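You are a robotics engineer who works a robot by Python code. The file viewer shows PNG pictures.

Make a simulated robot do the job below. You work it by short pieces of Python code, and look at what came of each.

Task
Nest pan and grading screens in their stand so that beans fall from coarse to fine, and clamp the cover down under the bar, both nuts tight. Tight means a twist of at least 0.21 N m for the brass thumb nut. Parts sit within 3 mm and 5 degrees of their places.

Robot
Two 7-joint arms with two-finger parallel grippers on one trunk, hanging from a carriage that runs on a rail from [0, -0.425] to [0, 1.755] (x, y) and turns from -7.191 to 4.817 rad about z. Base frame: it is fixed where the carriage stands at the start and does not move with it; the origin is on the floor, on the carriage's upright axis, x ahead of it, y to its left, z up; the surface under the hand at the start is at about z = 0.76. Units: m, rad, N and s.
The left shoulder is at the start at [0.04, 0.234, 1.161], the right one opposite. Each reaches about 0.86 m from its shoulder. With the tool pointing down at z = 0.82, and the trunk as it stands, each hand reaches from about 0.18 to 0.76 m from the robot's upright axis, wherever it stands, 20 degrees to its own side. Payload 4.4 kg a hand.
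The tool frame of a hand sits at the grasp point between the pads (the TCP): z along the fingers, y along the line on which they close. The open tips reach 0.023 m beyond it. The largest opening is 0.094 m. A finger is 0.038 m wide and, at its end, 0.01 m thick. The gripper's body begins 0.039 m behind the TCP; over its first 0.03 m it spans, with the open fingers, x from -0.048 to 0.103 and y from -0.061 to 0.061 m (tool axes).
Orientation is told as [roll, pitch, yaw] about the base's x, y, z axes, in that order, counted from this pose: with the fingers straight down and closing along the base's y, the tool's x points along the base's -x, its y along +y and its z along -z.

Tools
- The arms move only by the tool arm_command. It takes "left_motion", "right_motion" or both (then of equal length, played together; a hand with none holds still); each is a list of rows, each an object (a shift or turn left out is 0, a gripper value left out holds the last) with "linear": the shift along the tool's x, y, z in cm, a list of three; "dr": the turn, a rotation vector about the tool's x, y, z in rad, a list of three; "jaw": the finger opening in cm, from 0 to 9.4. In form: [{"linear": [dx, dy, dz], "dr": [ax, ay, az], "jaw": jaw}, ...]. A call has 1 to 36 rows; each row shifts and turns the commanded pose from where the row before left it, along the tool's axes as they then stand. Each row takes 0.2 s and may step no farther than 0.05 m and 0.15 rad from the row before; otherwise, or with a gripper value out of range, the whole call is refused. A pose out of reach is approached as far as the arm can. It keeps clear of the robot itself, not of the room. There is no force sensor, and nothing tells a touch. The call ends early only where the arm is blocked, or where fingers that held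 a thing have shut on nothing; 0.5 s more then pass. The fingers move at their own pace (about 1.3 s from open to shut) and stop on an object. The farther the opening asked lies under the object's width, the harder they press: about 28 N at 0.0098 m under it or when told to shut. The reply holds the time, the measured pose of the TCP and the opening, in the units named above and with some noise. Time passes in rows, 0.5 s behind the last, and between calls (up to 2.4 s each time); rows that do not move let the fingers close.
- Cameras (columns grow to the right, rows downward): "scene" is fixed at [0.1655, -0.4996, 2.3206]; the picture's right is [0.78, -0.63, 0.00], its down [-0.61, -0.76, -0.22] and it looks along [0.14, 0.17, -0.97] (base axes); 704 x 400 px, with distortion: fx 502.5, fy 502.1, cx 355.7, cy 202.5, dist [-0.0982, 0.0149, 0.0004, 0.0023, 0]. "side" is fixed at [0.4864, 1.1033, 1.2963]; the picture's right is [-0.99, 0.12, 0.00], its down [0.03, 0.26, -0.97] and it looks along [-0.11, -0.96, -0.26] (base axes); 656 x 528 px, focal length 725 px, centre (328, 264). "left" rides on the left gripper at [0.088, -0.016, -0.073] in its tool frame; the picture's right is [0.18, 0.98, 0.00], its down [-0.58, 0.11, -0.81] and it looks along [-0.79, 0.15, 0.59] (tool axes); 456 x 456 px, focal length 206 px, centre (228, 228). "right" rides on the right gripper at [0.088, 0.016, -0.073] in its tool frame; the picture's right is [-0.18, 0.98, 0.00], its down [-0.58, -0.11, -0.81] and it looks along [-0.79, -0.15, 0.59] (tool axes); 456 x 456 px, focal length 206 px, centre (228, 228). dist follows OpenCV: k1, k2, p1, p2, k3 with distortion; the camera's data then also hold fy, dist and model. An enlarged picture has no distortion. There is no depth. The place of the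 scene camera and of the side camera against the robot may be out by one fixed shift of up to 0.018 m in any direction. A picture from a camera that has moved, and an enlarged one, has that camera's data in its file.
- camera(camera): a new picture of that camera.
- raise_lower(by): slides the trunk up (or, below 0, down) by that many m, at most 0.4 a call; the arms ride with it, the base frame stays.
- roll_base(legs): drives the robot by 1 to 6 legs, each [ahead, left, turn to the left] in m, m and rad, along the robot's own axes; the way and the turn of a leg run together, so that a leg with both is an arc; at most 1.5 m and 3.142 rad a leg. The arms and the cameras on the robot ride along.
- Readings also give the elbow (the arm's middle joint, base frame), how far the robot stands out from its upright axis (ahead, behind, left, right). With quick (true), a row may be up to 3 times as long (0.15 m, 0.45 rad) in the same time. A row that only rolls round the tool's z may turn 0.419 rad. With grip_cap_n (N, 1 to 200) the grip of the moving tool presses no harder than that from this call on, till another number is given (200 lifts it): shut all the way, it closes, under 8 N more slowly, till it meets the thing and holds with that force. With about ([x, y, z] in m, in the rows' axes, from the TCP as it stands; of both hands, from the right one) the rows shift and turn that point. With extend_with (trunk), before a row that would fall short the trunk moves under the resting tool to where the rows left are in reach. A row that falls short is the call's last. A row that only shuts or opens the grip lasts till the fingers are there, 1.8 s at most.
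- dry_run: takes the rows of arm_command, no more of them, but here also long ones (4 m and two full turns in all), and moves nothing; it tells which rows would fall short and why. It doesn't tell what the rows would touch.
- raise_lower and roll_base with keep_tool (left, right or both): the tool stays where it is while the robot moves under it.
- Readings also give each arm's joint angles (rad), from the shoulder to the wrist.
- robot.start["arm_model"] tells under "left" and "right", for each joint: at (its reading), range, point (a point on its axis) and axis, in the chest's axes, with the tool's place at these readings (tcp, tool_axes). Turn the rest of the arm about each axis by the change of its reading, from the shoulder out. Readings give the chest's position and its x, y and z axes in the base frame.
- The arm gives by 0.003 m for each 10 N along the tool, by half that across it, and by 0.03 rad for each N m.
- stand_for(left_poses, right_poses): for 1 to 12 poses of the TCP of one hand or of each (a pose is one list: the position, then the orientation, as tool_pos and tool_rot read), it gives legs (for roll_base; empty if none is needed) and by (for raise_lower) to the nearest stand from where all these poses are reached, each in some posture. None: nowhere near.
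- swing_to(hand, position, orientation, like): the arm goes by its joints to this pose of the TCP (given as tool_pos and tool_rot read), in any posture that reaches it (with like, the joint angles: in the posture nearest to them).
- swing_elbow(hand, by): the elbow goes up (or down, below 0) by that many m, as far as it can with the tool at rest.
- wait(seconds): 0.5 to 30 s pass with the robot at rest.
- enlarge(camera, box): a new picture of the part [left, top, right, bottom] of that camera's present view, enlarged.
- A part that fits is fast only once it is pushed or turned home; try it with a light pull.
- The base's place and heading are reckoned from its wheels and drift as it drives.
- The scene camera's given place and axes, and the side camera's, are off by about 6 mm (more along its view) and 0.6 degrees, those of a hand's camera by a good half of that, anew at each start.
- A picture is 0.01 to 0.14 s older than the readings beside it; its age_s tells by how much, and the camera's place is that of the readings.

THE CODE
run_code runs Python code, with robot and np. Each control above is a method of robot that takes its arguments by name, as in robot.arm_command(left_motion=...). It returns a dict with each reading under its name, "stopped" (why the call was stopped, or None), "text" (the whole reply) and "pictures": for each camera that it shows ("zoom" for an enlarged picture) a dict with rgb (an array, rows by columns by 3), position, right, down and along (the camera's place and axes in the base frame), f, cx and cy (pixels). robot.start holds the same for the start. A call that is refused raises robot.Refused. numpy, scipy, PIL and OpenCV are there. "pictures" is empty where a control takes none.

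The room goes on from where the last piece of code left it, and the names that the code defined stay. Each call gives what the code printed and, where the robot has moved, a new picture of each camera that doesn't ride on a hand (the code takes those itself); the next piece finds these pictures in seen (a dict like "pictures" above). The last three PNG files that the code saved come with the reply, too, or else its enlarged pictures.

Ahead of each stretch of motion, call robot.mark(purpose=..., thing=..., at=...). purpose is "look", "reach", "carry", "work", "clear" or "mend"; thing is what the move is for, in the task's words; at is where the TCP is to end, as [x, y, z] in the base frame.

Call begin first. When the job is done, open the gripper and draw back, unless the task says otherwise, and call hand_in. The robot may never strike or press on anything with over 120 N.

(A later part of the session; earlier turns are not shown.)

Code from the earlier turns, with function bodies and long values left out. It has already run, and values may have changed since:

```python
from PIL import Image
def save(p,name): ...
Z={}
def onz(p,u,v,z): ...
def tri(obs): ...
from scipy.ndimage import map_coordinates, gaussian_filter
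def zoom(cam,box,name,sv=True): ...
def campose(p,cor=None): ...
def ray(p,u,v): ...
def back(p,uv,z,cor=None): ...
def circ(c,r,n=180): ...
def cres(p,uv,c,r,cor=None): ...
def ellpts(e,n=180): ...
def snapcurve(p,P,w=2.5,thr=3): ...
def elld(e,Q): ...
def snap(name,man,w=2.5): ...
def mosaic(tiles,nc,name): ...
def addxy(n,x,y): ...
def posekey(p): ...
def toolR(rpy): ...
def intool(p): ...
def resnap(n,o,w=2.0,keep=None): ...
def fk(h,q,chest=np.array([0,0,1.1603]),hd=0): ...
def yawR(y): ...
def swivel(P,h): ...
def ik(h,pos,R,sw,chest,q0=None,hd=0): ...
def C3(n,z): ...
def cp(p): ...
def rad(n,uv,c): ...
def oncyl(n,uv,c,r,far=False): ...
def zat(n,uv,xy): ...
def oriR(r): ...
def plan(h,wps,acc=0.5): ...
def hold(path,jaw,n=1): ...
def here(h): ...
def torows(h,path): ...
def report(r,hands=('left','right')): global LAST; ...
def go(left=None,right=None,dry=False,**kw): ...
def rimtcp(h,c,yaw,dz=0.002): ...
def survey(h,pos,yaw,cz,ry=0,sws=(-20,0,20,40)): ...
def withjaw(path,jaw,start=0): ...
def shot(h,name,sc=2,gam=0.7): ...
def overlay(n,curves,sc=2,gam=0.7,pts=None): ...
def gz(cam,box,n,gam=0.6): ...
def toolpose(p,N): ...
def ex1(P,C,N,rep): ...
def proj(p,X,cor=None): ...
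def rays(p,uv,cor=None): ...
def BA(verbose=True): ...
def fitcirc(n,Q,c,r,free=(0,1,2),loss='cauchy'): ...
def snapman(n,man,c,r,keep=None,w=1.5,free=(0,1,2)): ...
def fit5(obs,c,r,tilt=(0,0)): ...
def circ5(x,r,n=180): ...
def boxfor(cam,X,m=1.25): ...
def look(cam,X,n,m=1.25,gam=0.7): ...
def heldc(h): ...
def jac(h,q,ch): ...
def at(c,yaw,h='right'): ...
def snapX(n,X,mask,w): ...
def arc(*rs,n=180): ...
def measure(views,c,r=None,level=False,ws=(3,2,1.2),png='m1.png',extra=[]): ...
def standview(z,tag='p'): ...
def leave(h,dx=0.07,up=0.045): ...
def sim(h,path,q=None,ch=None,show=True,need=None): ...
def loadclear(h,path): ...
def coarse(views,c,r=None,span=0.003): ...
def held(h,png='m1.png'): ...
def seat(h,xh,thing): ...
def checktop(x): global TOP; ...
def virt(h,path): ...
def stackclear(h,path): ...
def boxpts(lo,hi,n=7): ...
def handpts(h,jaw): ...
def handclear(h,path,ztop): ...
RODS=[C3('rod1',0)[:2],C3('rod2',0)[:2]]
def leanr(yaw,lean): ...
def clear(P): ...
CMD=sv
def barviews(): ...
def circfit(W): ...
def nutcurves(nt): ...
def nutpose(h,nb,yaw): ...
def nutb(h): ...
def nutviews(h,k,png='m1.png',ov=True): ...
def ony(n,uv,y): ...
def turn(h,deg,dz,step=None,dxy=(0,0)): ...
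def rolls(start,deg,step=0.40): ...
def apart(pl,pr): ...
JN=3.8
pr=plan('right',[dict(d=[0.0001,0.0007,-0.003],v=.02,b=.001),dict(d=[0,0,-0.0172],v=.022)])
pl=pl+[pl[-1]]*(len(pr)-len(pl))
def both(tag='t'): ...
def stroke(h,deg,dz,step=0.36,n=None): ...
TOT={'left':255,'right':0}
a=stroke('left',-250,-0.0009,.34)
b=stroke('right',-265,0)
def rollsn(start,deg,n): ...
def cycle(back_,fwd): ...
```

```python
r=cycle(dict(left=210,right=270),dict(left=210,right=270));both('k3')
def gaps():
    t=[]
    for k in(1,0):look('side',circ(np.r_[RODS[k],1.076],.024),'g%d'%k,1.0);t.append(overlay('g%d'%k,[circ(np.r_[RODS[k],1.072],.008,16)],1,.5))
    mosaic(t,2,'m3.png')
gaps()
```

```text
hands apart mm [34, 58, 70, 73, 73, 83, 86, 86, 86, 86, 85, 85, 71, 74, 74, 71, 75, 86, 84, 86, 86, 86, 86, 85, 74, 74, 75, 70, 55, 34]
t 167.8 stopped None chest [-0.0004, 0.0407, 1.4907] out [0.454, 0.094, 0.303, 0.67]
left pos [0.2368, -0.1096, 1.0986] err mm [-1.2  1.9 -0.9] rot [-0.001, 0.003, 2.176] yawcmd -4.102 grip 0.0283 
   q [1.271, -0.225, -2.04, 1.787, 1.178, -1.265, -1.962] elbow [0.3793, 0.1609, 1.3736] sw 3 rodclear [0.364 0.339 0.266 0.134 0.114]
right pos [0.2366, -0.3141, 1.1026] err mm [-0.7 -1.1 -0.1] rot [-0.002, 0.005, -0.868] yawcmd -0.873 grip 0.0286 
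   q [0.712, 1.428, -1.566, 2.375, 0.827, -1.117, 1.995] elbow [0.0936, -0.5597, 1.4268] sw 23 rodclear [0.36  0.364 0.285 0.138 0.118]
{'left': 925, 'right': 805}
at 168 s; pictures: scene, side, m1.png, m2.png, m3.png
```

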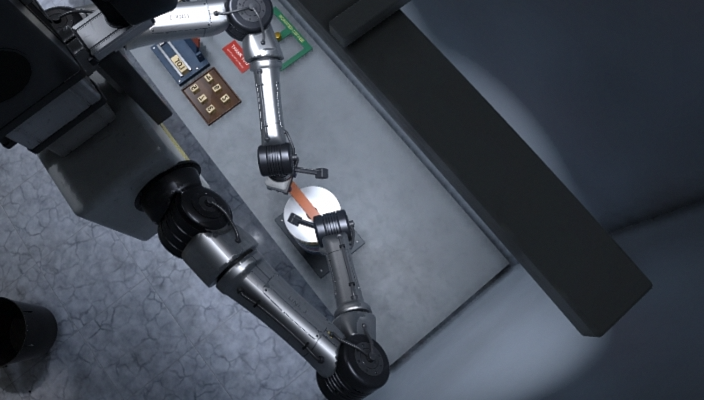

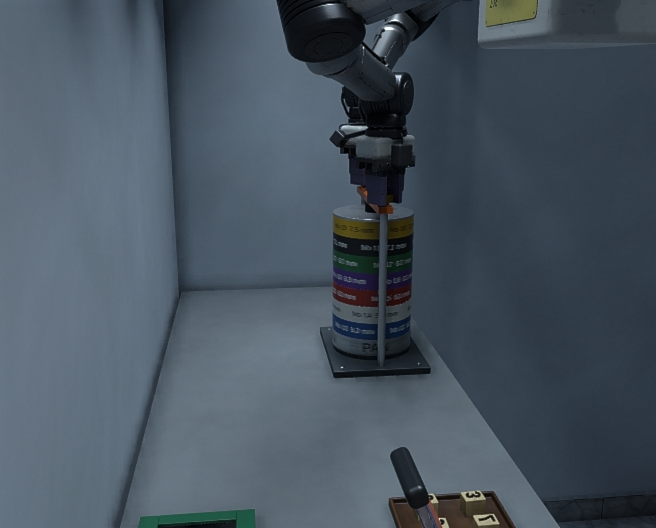

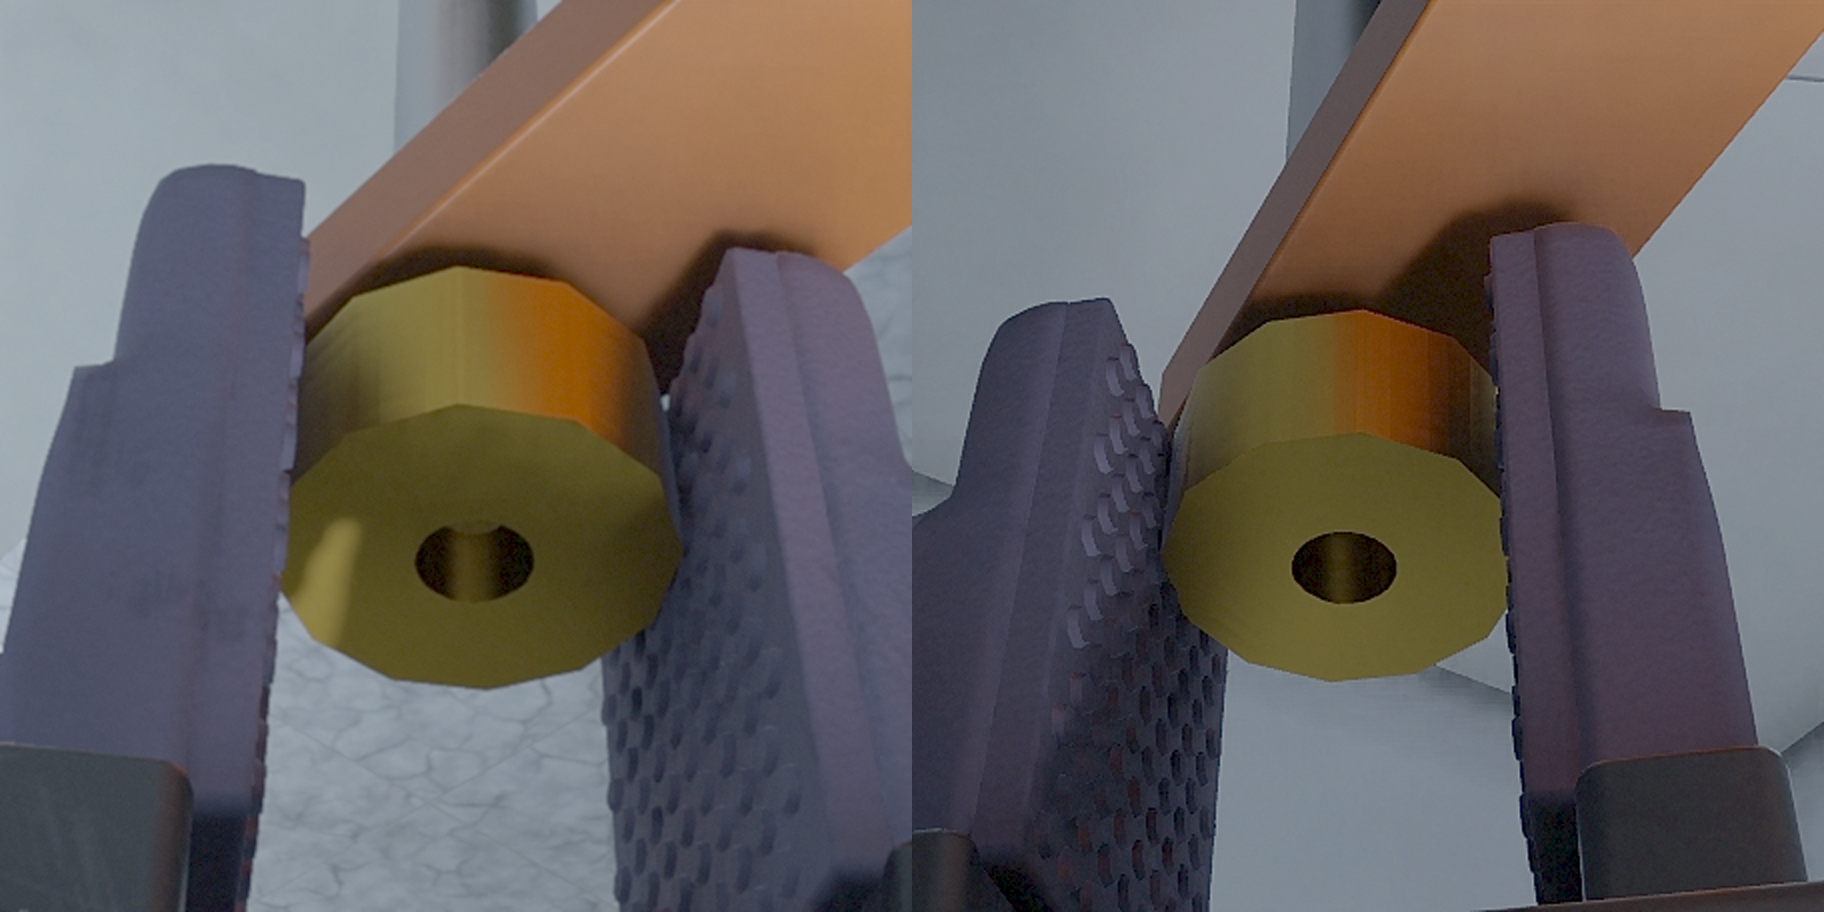

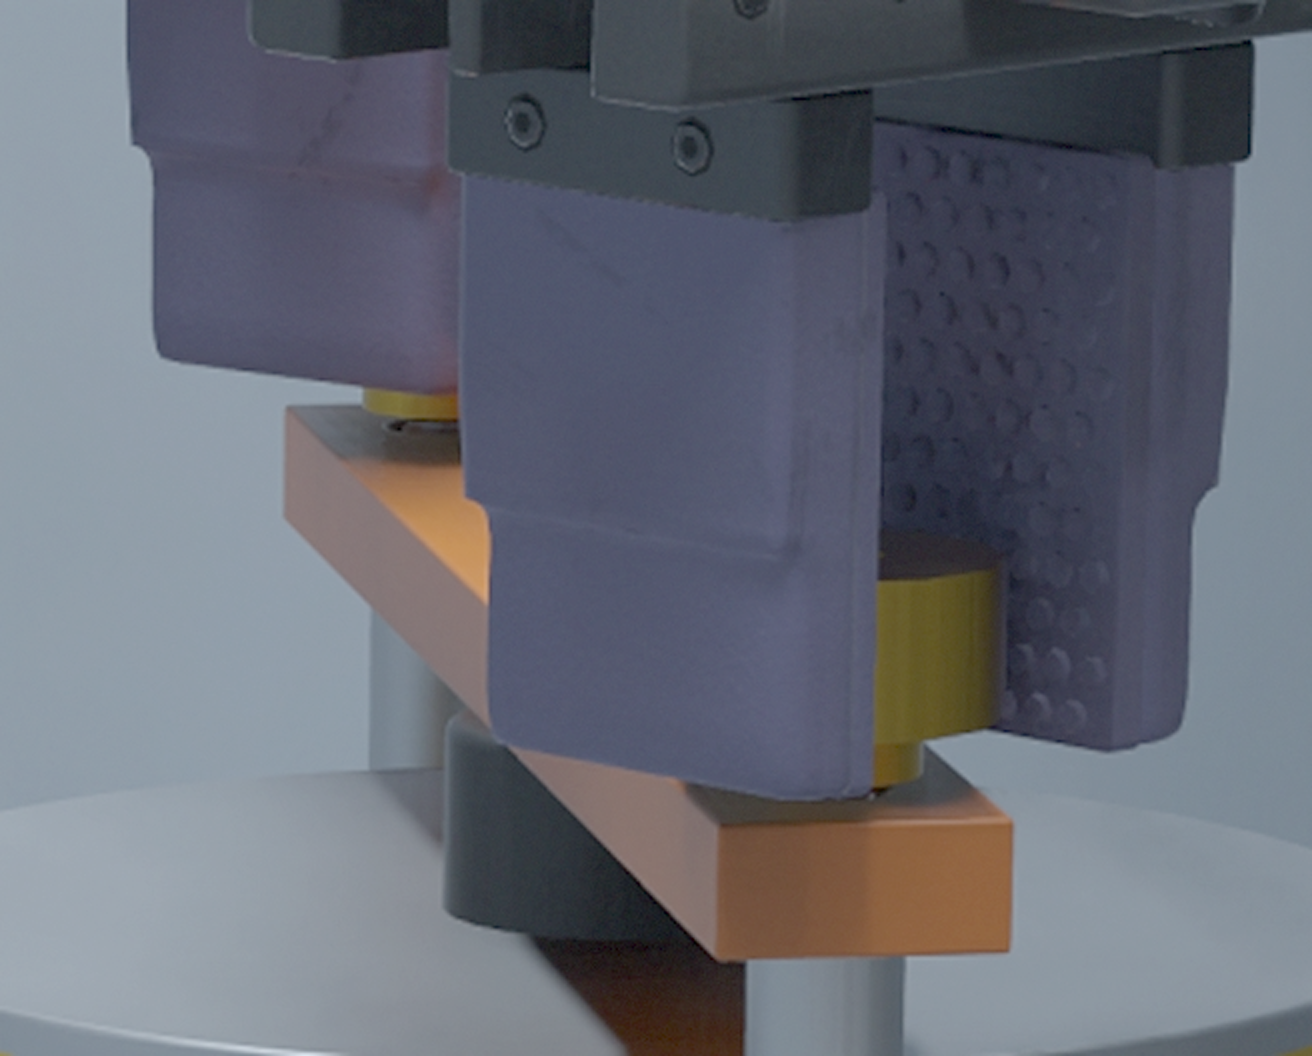

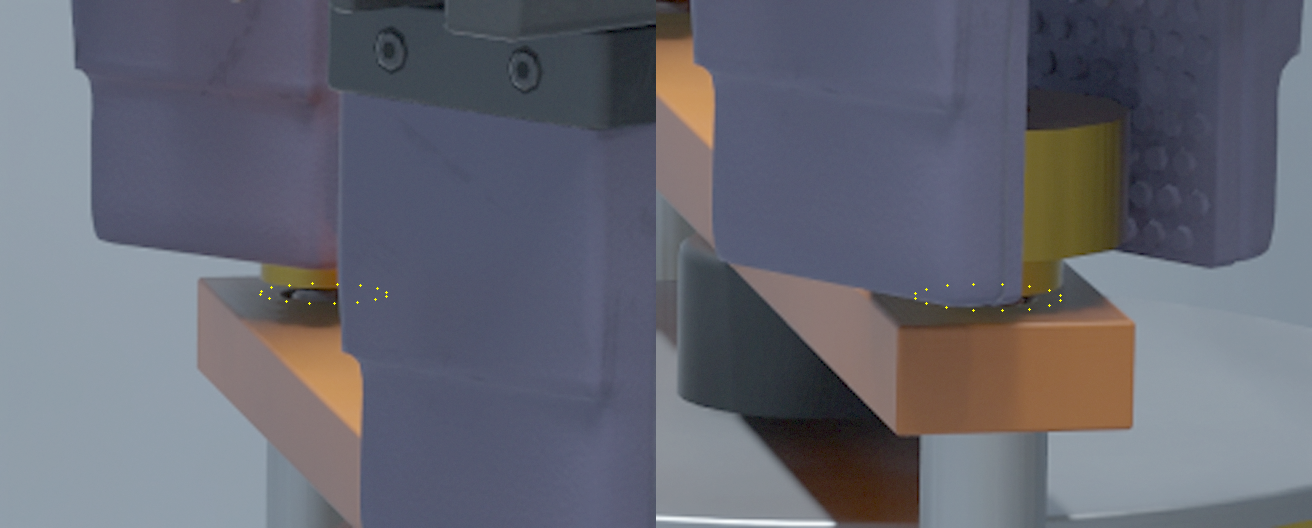

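```python
r=cycle(dict(left=210,right=270),dict(left=210,right=270));both('k4');gaps()
```

```text
hands apart mm [34, 58, 70, 73, 73, 83, 86, 86, 86, 86, 85, 85, 71, 74, 74, 71, 75, 86, 84, 86, 86, 86, 86, 85, 74, 74, 75, 70, 55, 34]
t 175.4 stopped None chest [-0.0006, 0.0407, 1.4903] out [0.454, 0.094, 0.304, 0.67]
left pos [0.2371, -0.111, 1.0983] err mm [-0.9  0.5 -0.5] rot [-0.004, -0.001, 2.182] yawcmd -4.102 grip 0.0283 
   q [1.29, -0.239, -2.058, 1.782, 1.197, -1.243, -1.951] elbow [0.3805, 0.1598, 1.3748] sw 5 rodclear [0.366 0.341 0.267 0.133 0.113]
right pos [0.236, -0.3129, 1.1031] err mm [-1.3  0.1  1.3] rot [-0.001, 0.001, -0.869] yawcmd -0.873 grip 0.0286 
   q [0.719, 1.426, -1.573, 2.375, 0.822, -1.119, 2.0] elbow [0.0977, -0.5603, 1.4283] sw 23 rodclear [0.359 0.363 0.285 0.137 0.117]
{'left': 1135, 'right': 1075}
at 175 s; pictures: scene, side, m1.png, m2.png, m3.png
```

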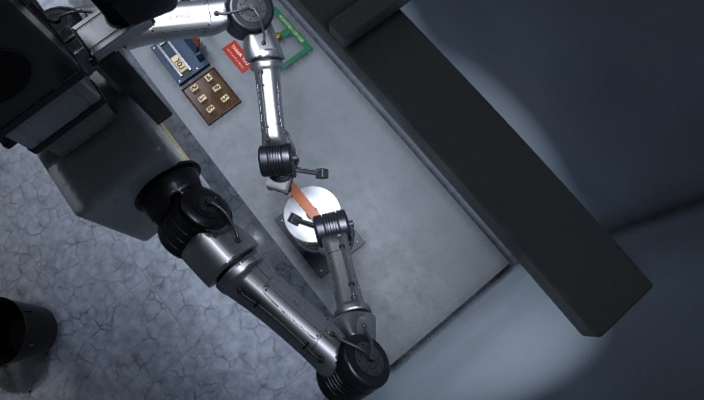

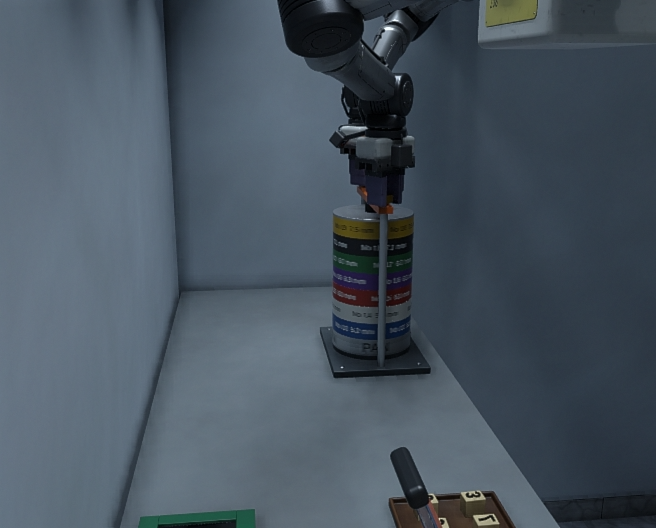

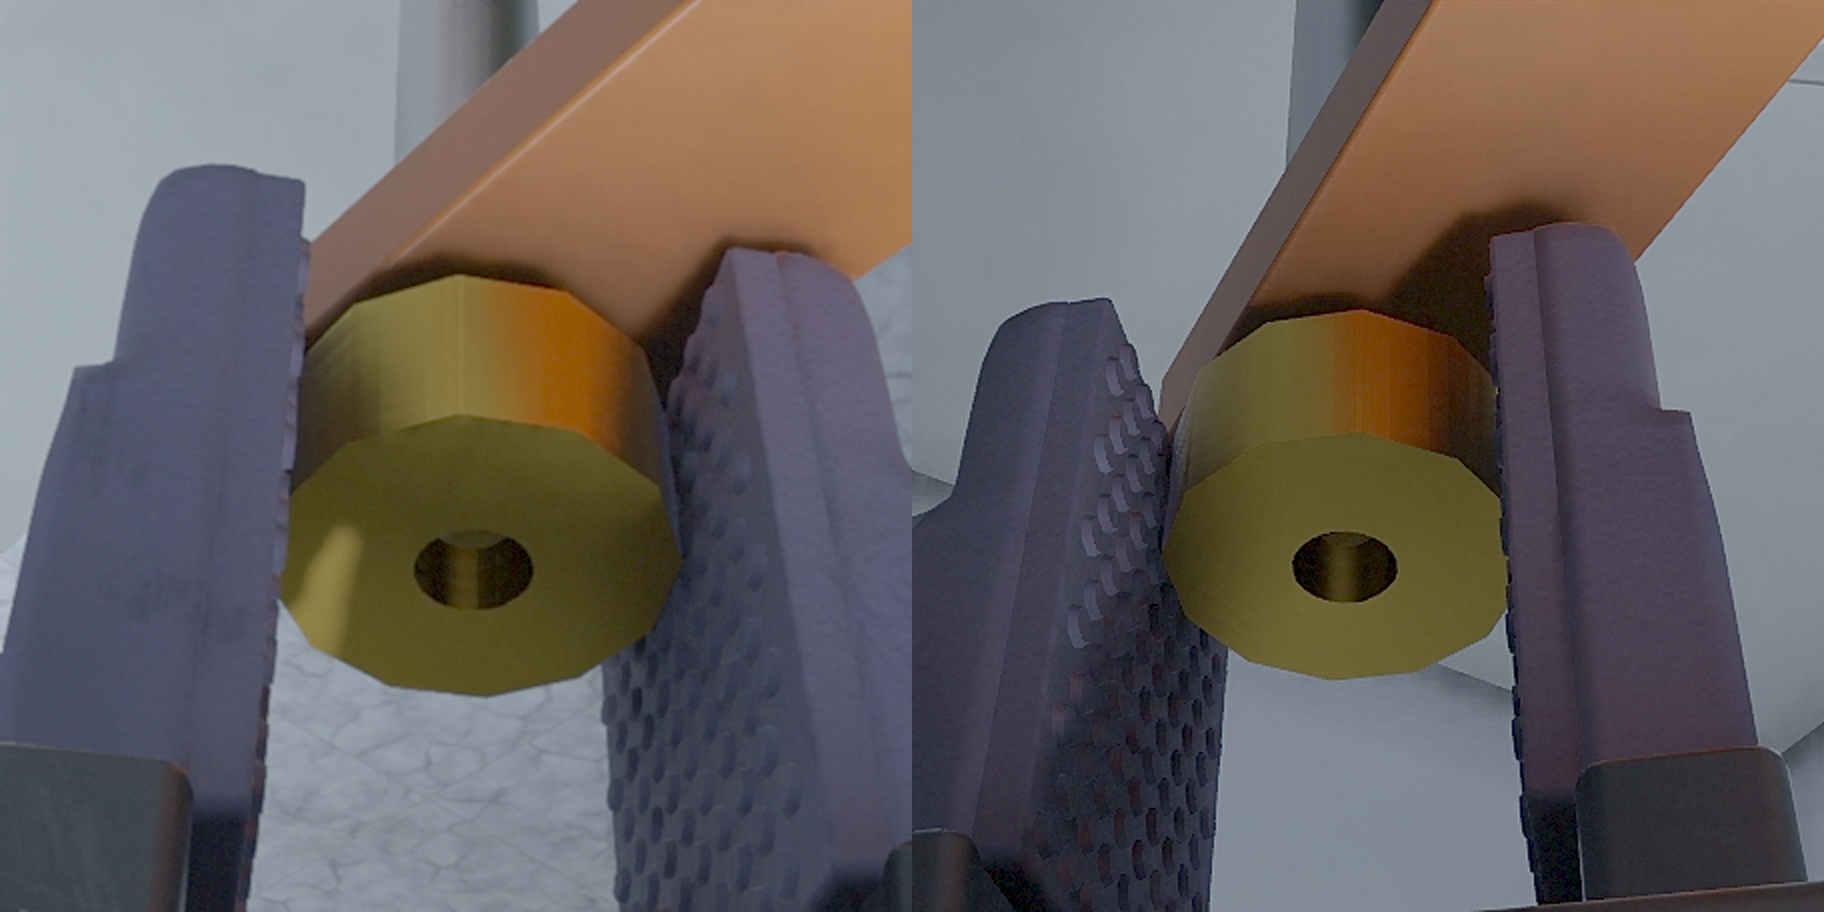

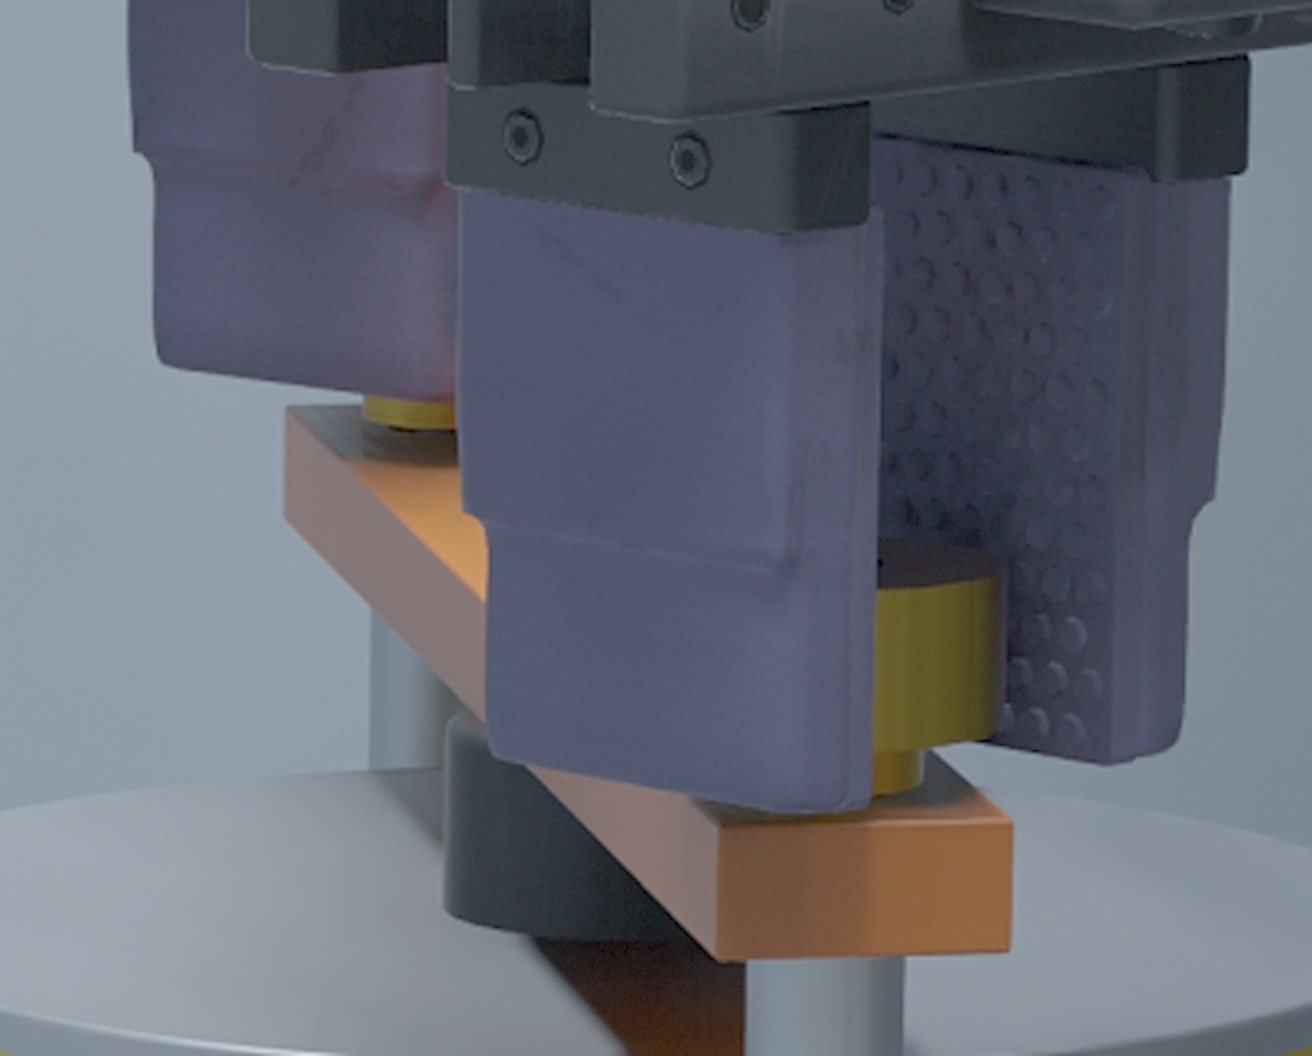

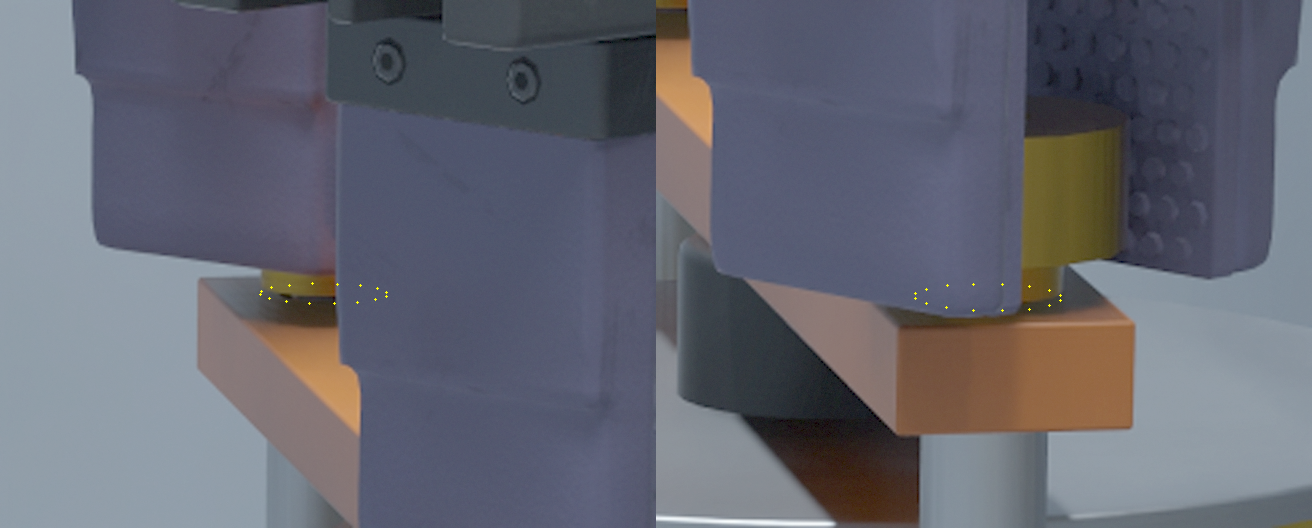

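```python
from scipy.optimize import minimize
def phase(n):
    p=intool(Z[n]);im=gaussian_filter((p['rgb']/255.)**.5*255,(1.2,1.2,0));gx,gy=np.gradient(im,axis=1),np.gradient(im,axis=0)
    def poly(x):
        a=np.radians(x[3]+30*np.arange(13));V=np.c_[x[0]/1e3+.015*np.cos(a),x[1]/1e3+.015*np.sin(a),np.full(13,x[2]/1e3)]
        U=proj(p,V);L=proj(p,V+[0,0,.0142]);E=[]
        for i in range(12):
            m=np.cos((a[i]+a[i+1])/2)
            E.append((U[i],U[i+1],np.clip((abs(m)-.3)*3,0,1)));E.append((L[i],L[i+1],np.clip((m-.45)*3,0,1)))
        return E
    def sc(x):
        E=poly(x);s=np.linspace(.05,.95,12)[:,None];Q=np.concatenate([a+s*(b-a) for a,b,w in E])-.5
        N=np.concatenate([np.tile(np.array([b[1]-a[1],a[0]-b[0]])/np.linalg.norm(b-a),(12,1)) for a,b,w in E]);w=np.repeat([e[2] for e in E],12)
        g=np.stack([map_coordinates(gx[...,k],Q[:,::-1].T,order=1)*N[:,0]+map_coordinates(gy[...,k],Q[:,::-1].T,order=1)*N[:,1] for k in range(3)],1)
        return -(w*np.sqrt(np.linalg.norm(g,axis=1))).sum()/w.sum()
    c=sorted([(sc([x,y,z,ph]),x,y,z,ph) for x in(-1,0,1) for y in(-.3,) for z in np.arange(6,10.6,.3) for ph in range(0,30,5)])[:4]
    b=min((minimize(sc,k[1:],method='Nelder-Mead',options=dict(initial_simplex=np.array(k[1:])+np.r_[np.zeros((1,4)),np.diag([.3,.3,.3,3])],xatol=.02,fatol=1e-4)) for k in c),key=lambda s:s.fun)
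    print(n,'nut in tool mm',b.x[:3].round(2),'facet phase %.1f'%(b.x[3]%30),'score %.2f'%-b.fun);return b.x[3]%30
for n in('k3l','k3r','k4l','k4r'):phase(n)
r=cycle(dict(left=270,right=270),dict(left=140,right=190));both('k5');gaps();phase('k5l');phase('k5r')
```

```text
k3l nut in tool mm [0.14 0.01 7.08] facet phase 14.9 score 4.58
k3r nut in tool mm [-1.65 -0.2   9.46] facet phase 16.7 score 4.10
k4l nut in tool mm [-0.25  0.03  6.62] facet phase 15.2 score 4.57
k4r nut in tool mm [-1.95 -0.22  9.83] facet phase 15.6 score 4.07
hands apart mm [34, 59, 70, 77, 70, 86, 86, 86, 86, 86, 70, 77, 70, 66, 66, 72, 69, 78, 74, 74, 86, 86, 86, 86, 86, 86]
t 182.5 stopped None chest [-0.0004, 0.0407, 1.49] out [0.445, 0.094, 0.3, 0.67]
left pos [0.2368, -0.1089, 1.0989] err mm [-1.2  2.6  0.6] rot [0.002, 0.005, -1.833] yawcmd -1.833 grip 0.0283 
   q [1.122, -0.164, -1.918, 1.785, 1.075, -1.433, 0.232] elbow [0.3636, 0.1839, 1.3228] sw -10 rodclear [0.342 0.317 0.245 0.134 0.114]
right pos [0.2363, -0.3139, 1.1018] err mm [-1.  -0.9  0.7] rot [0.001, 0.004, 0.525] yawcmd 0.524 grip 0.0286 
   q [0.763, 1.426, -1.62, 2.372, 0.826, -1.112, 0.607] elbow [0.0963, -0.5599, 1.4292] sw 24 rodclear [0.359 0.363 0.285 0.136 0.116]
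{'left': 1275, 'right': 1265}
k5l nut in tool mm [-1.39  0.04  7.55] facet phase 15.0 score 5.11
k5r nut in tool mm [-1.09 -0.17  9.36] facet phase 16.5 score 4.56
at 183 s; pictures: scene, side, m1.png, m2.png, m3.png
```

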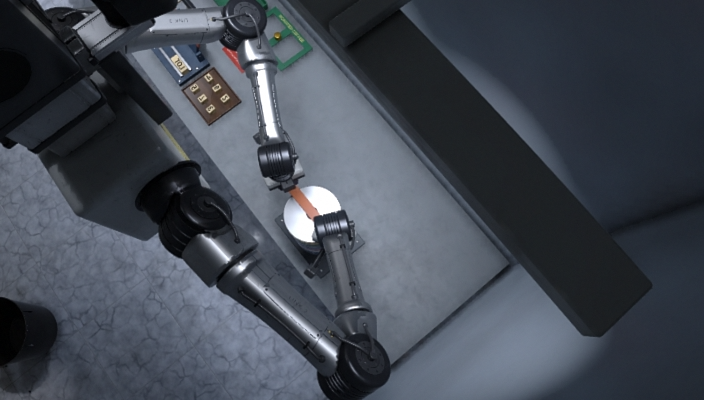

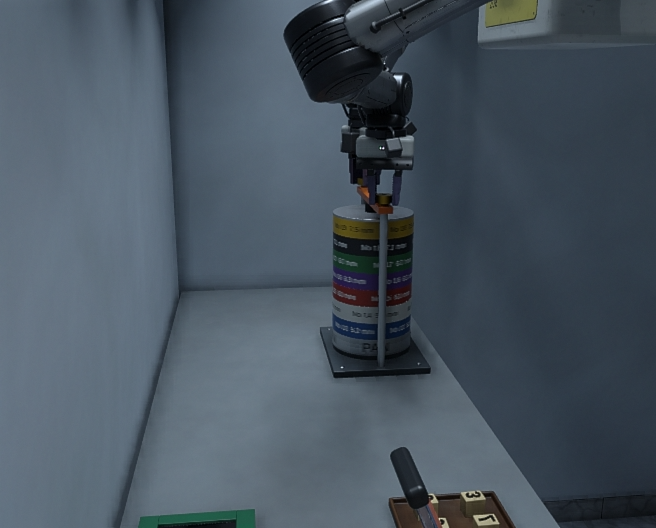

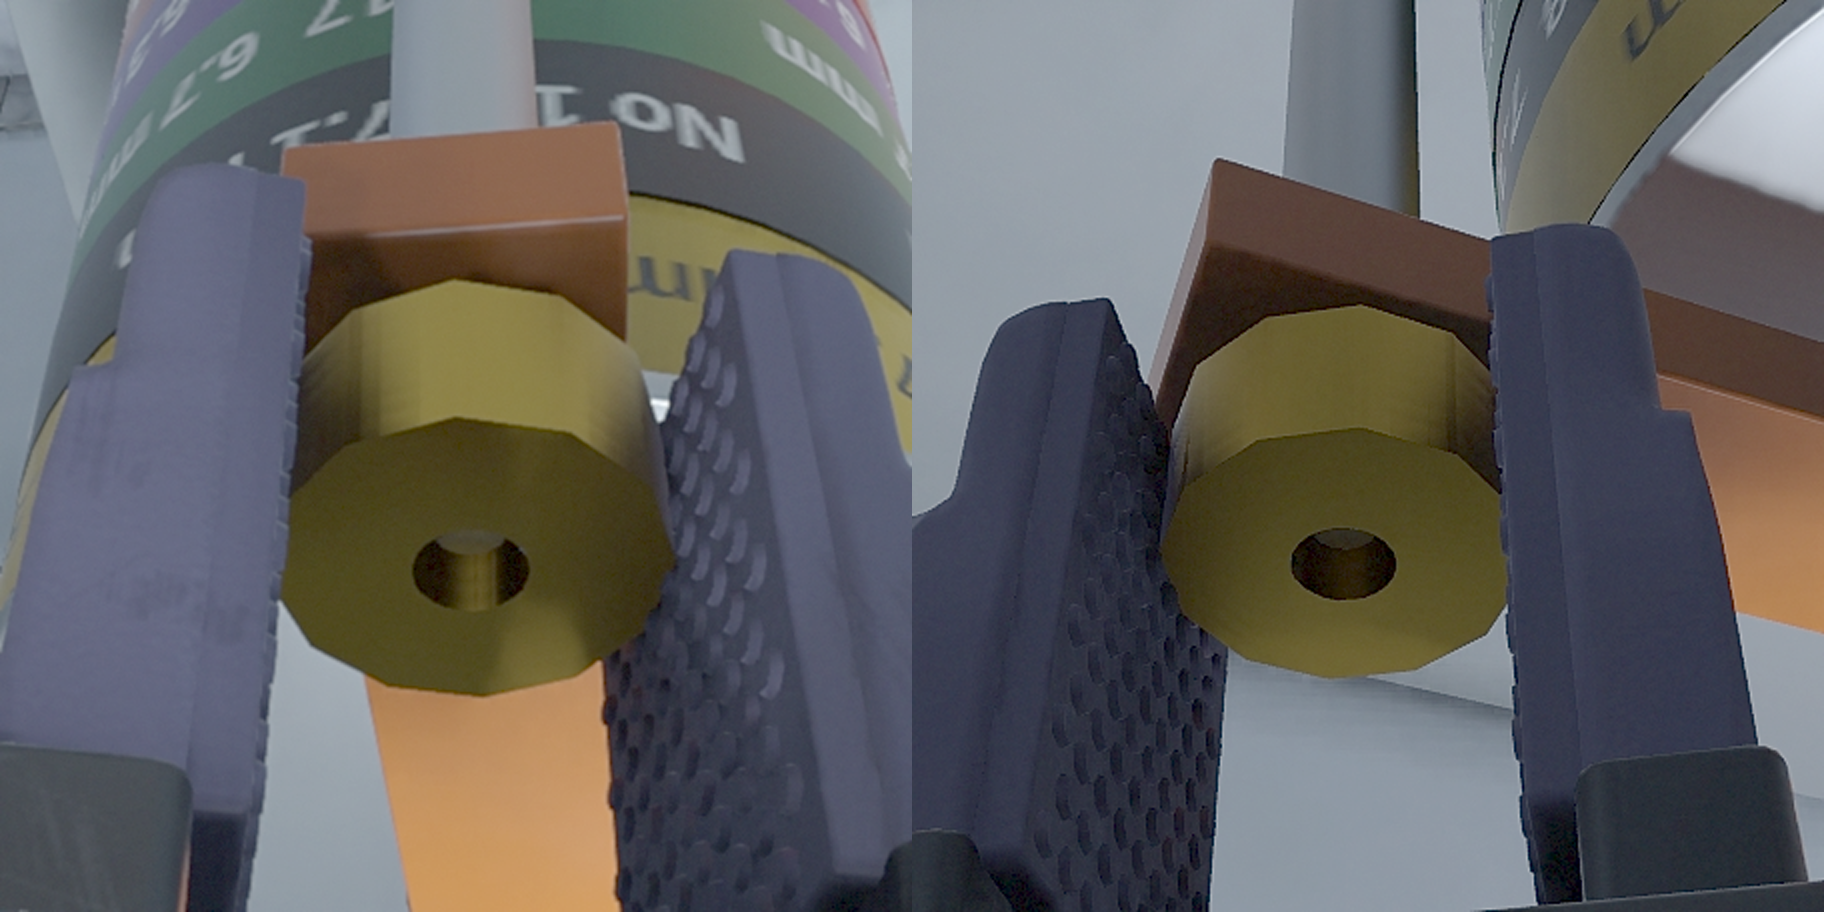

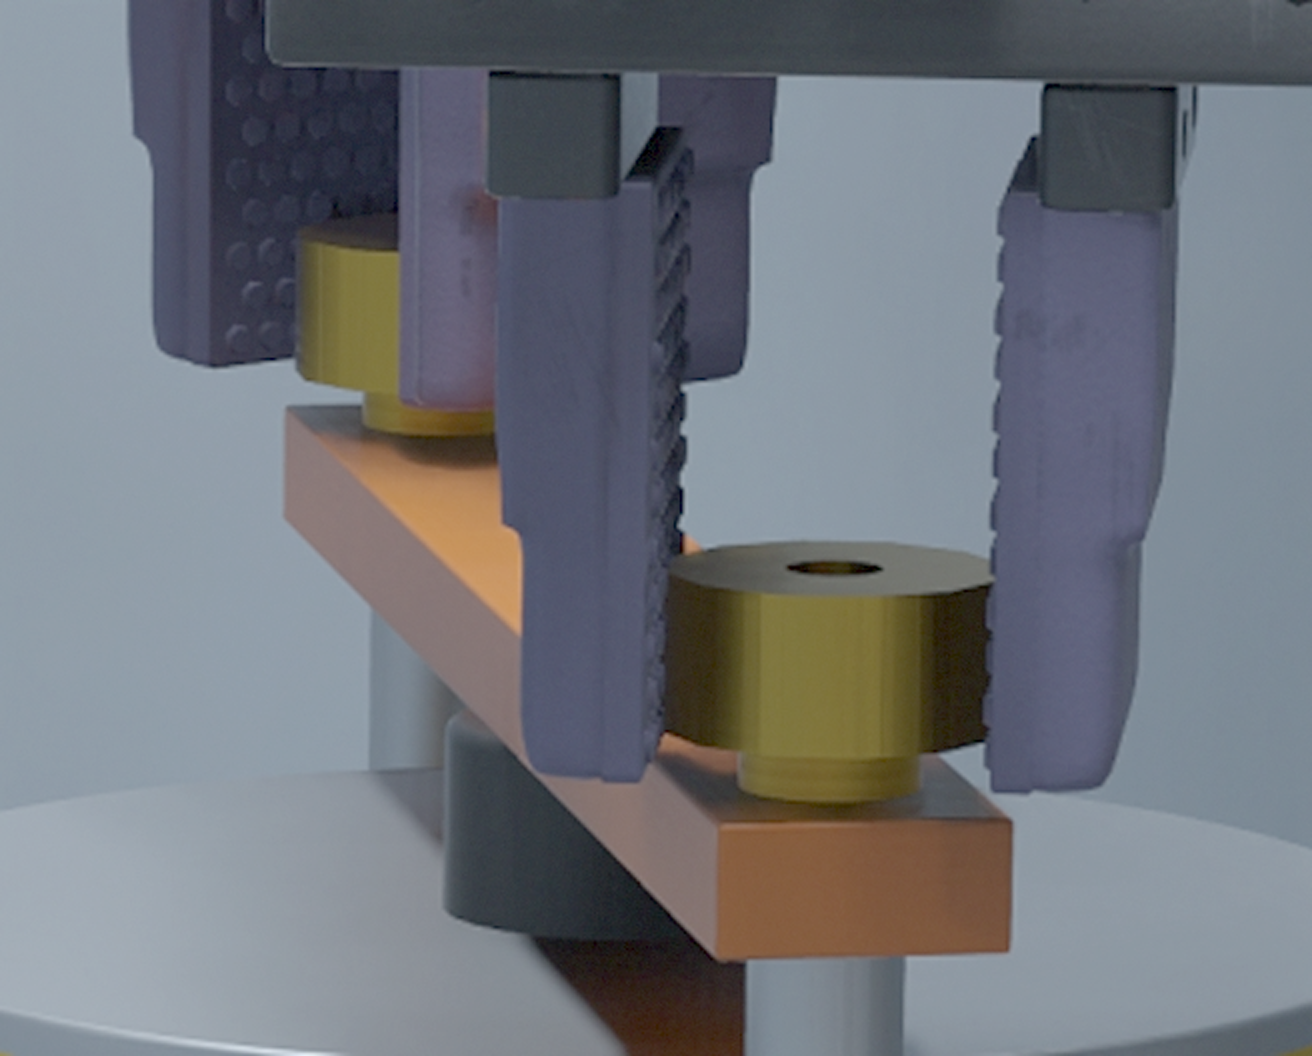

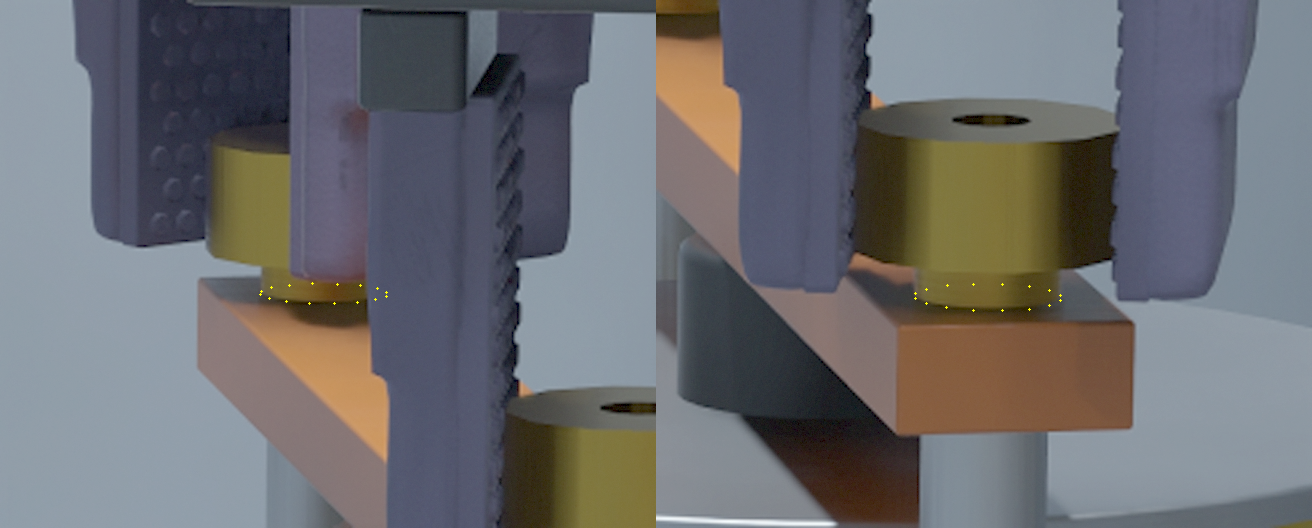

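```python
def more(dl,dr,tag):
    n=int(np.ceil(max(dl,dr)/12+1));P={h:rollsn(here(h),-d,n) for h,d in(('left',dl),('right',dr)) if d}
    assert apart(P.get('left',[here('left')]),P.get('right',[here('right')]))>0.02
    r=go(**P);TOT['left']+=dl;TOT['right']+=dr;both(tag);gaps();print(TOT)
    return phase(tag+'l'),phase(tag+'r')
more(40,40,'k6')
```

```text
hands apart mm [84, 86, 80, 78, 76]
t 183.9 stopped None chest [-0.0002, 0.0406, 1.49] out [0.452, 0.094, 0.302, 0.67]
left pos [0.2373, -0.1093, 1.0987] err mm [-0.7  2.2  0.4] rot [-0.001, 0.007, -2.531] yawcmd -2.531 grip 0.0283 
   q [1.215, -0.202, -1.995, 1.782, 1.143, -1.332, -0.417] elbow [0.3732, 0.1721, 1.3547] sw -2 rodclear [0.355 0.33  0.258 0.133 0.113]
right pos [0.2362, -0.3135, 1.1017] err mm [-1.1 -0.5  0.6] rot [-0.002, 0.003, -0.17] yawcmd -0.175 grip 0.0286 
   q [0.698, 1.426, -1.553, 2.372, 0.824, -1.119, 1.299] elbow [0.0973, -0.5607, 1.4238] sw 23 rodclear [0.359 0.362 0.284 0.136 0.116]
{'left': 1315, 'right': 1305}
k6l nut in tool mm [-1.3  -0.03  7.46] facet phase 15.2 score 4.86
k6r nut in tool mm [-1.12 -0.19  9.39] facet phase 16.4 score 4.44
at 184 s; pictures: scene, side, m1.png, m2.png, m3.png
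```

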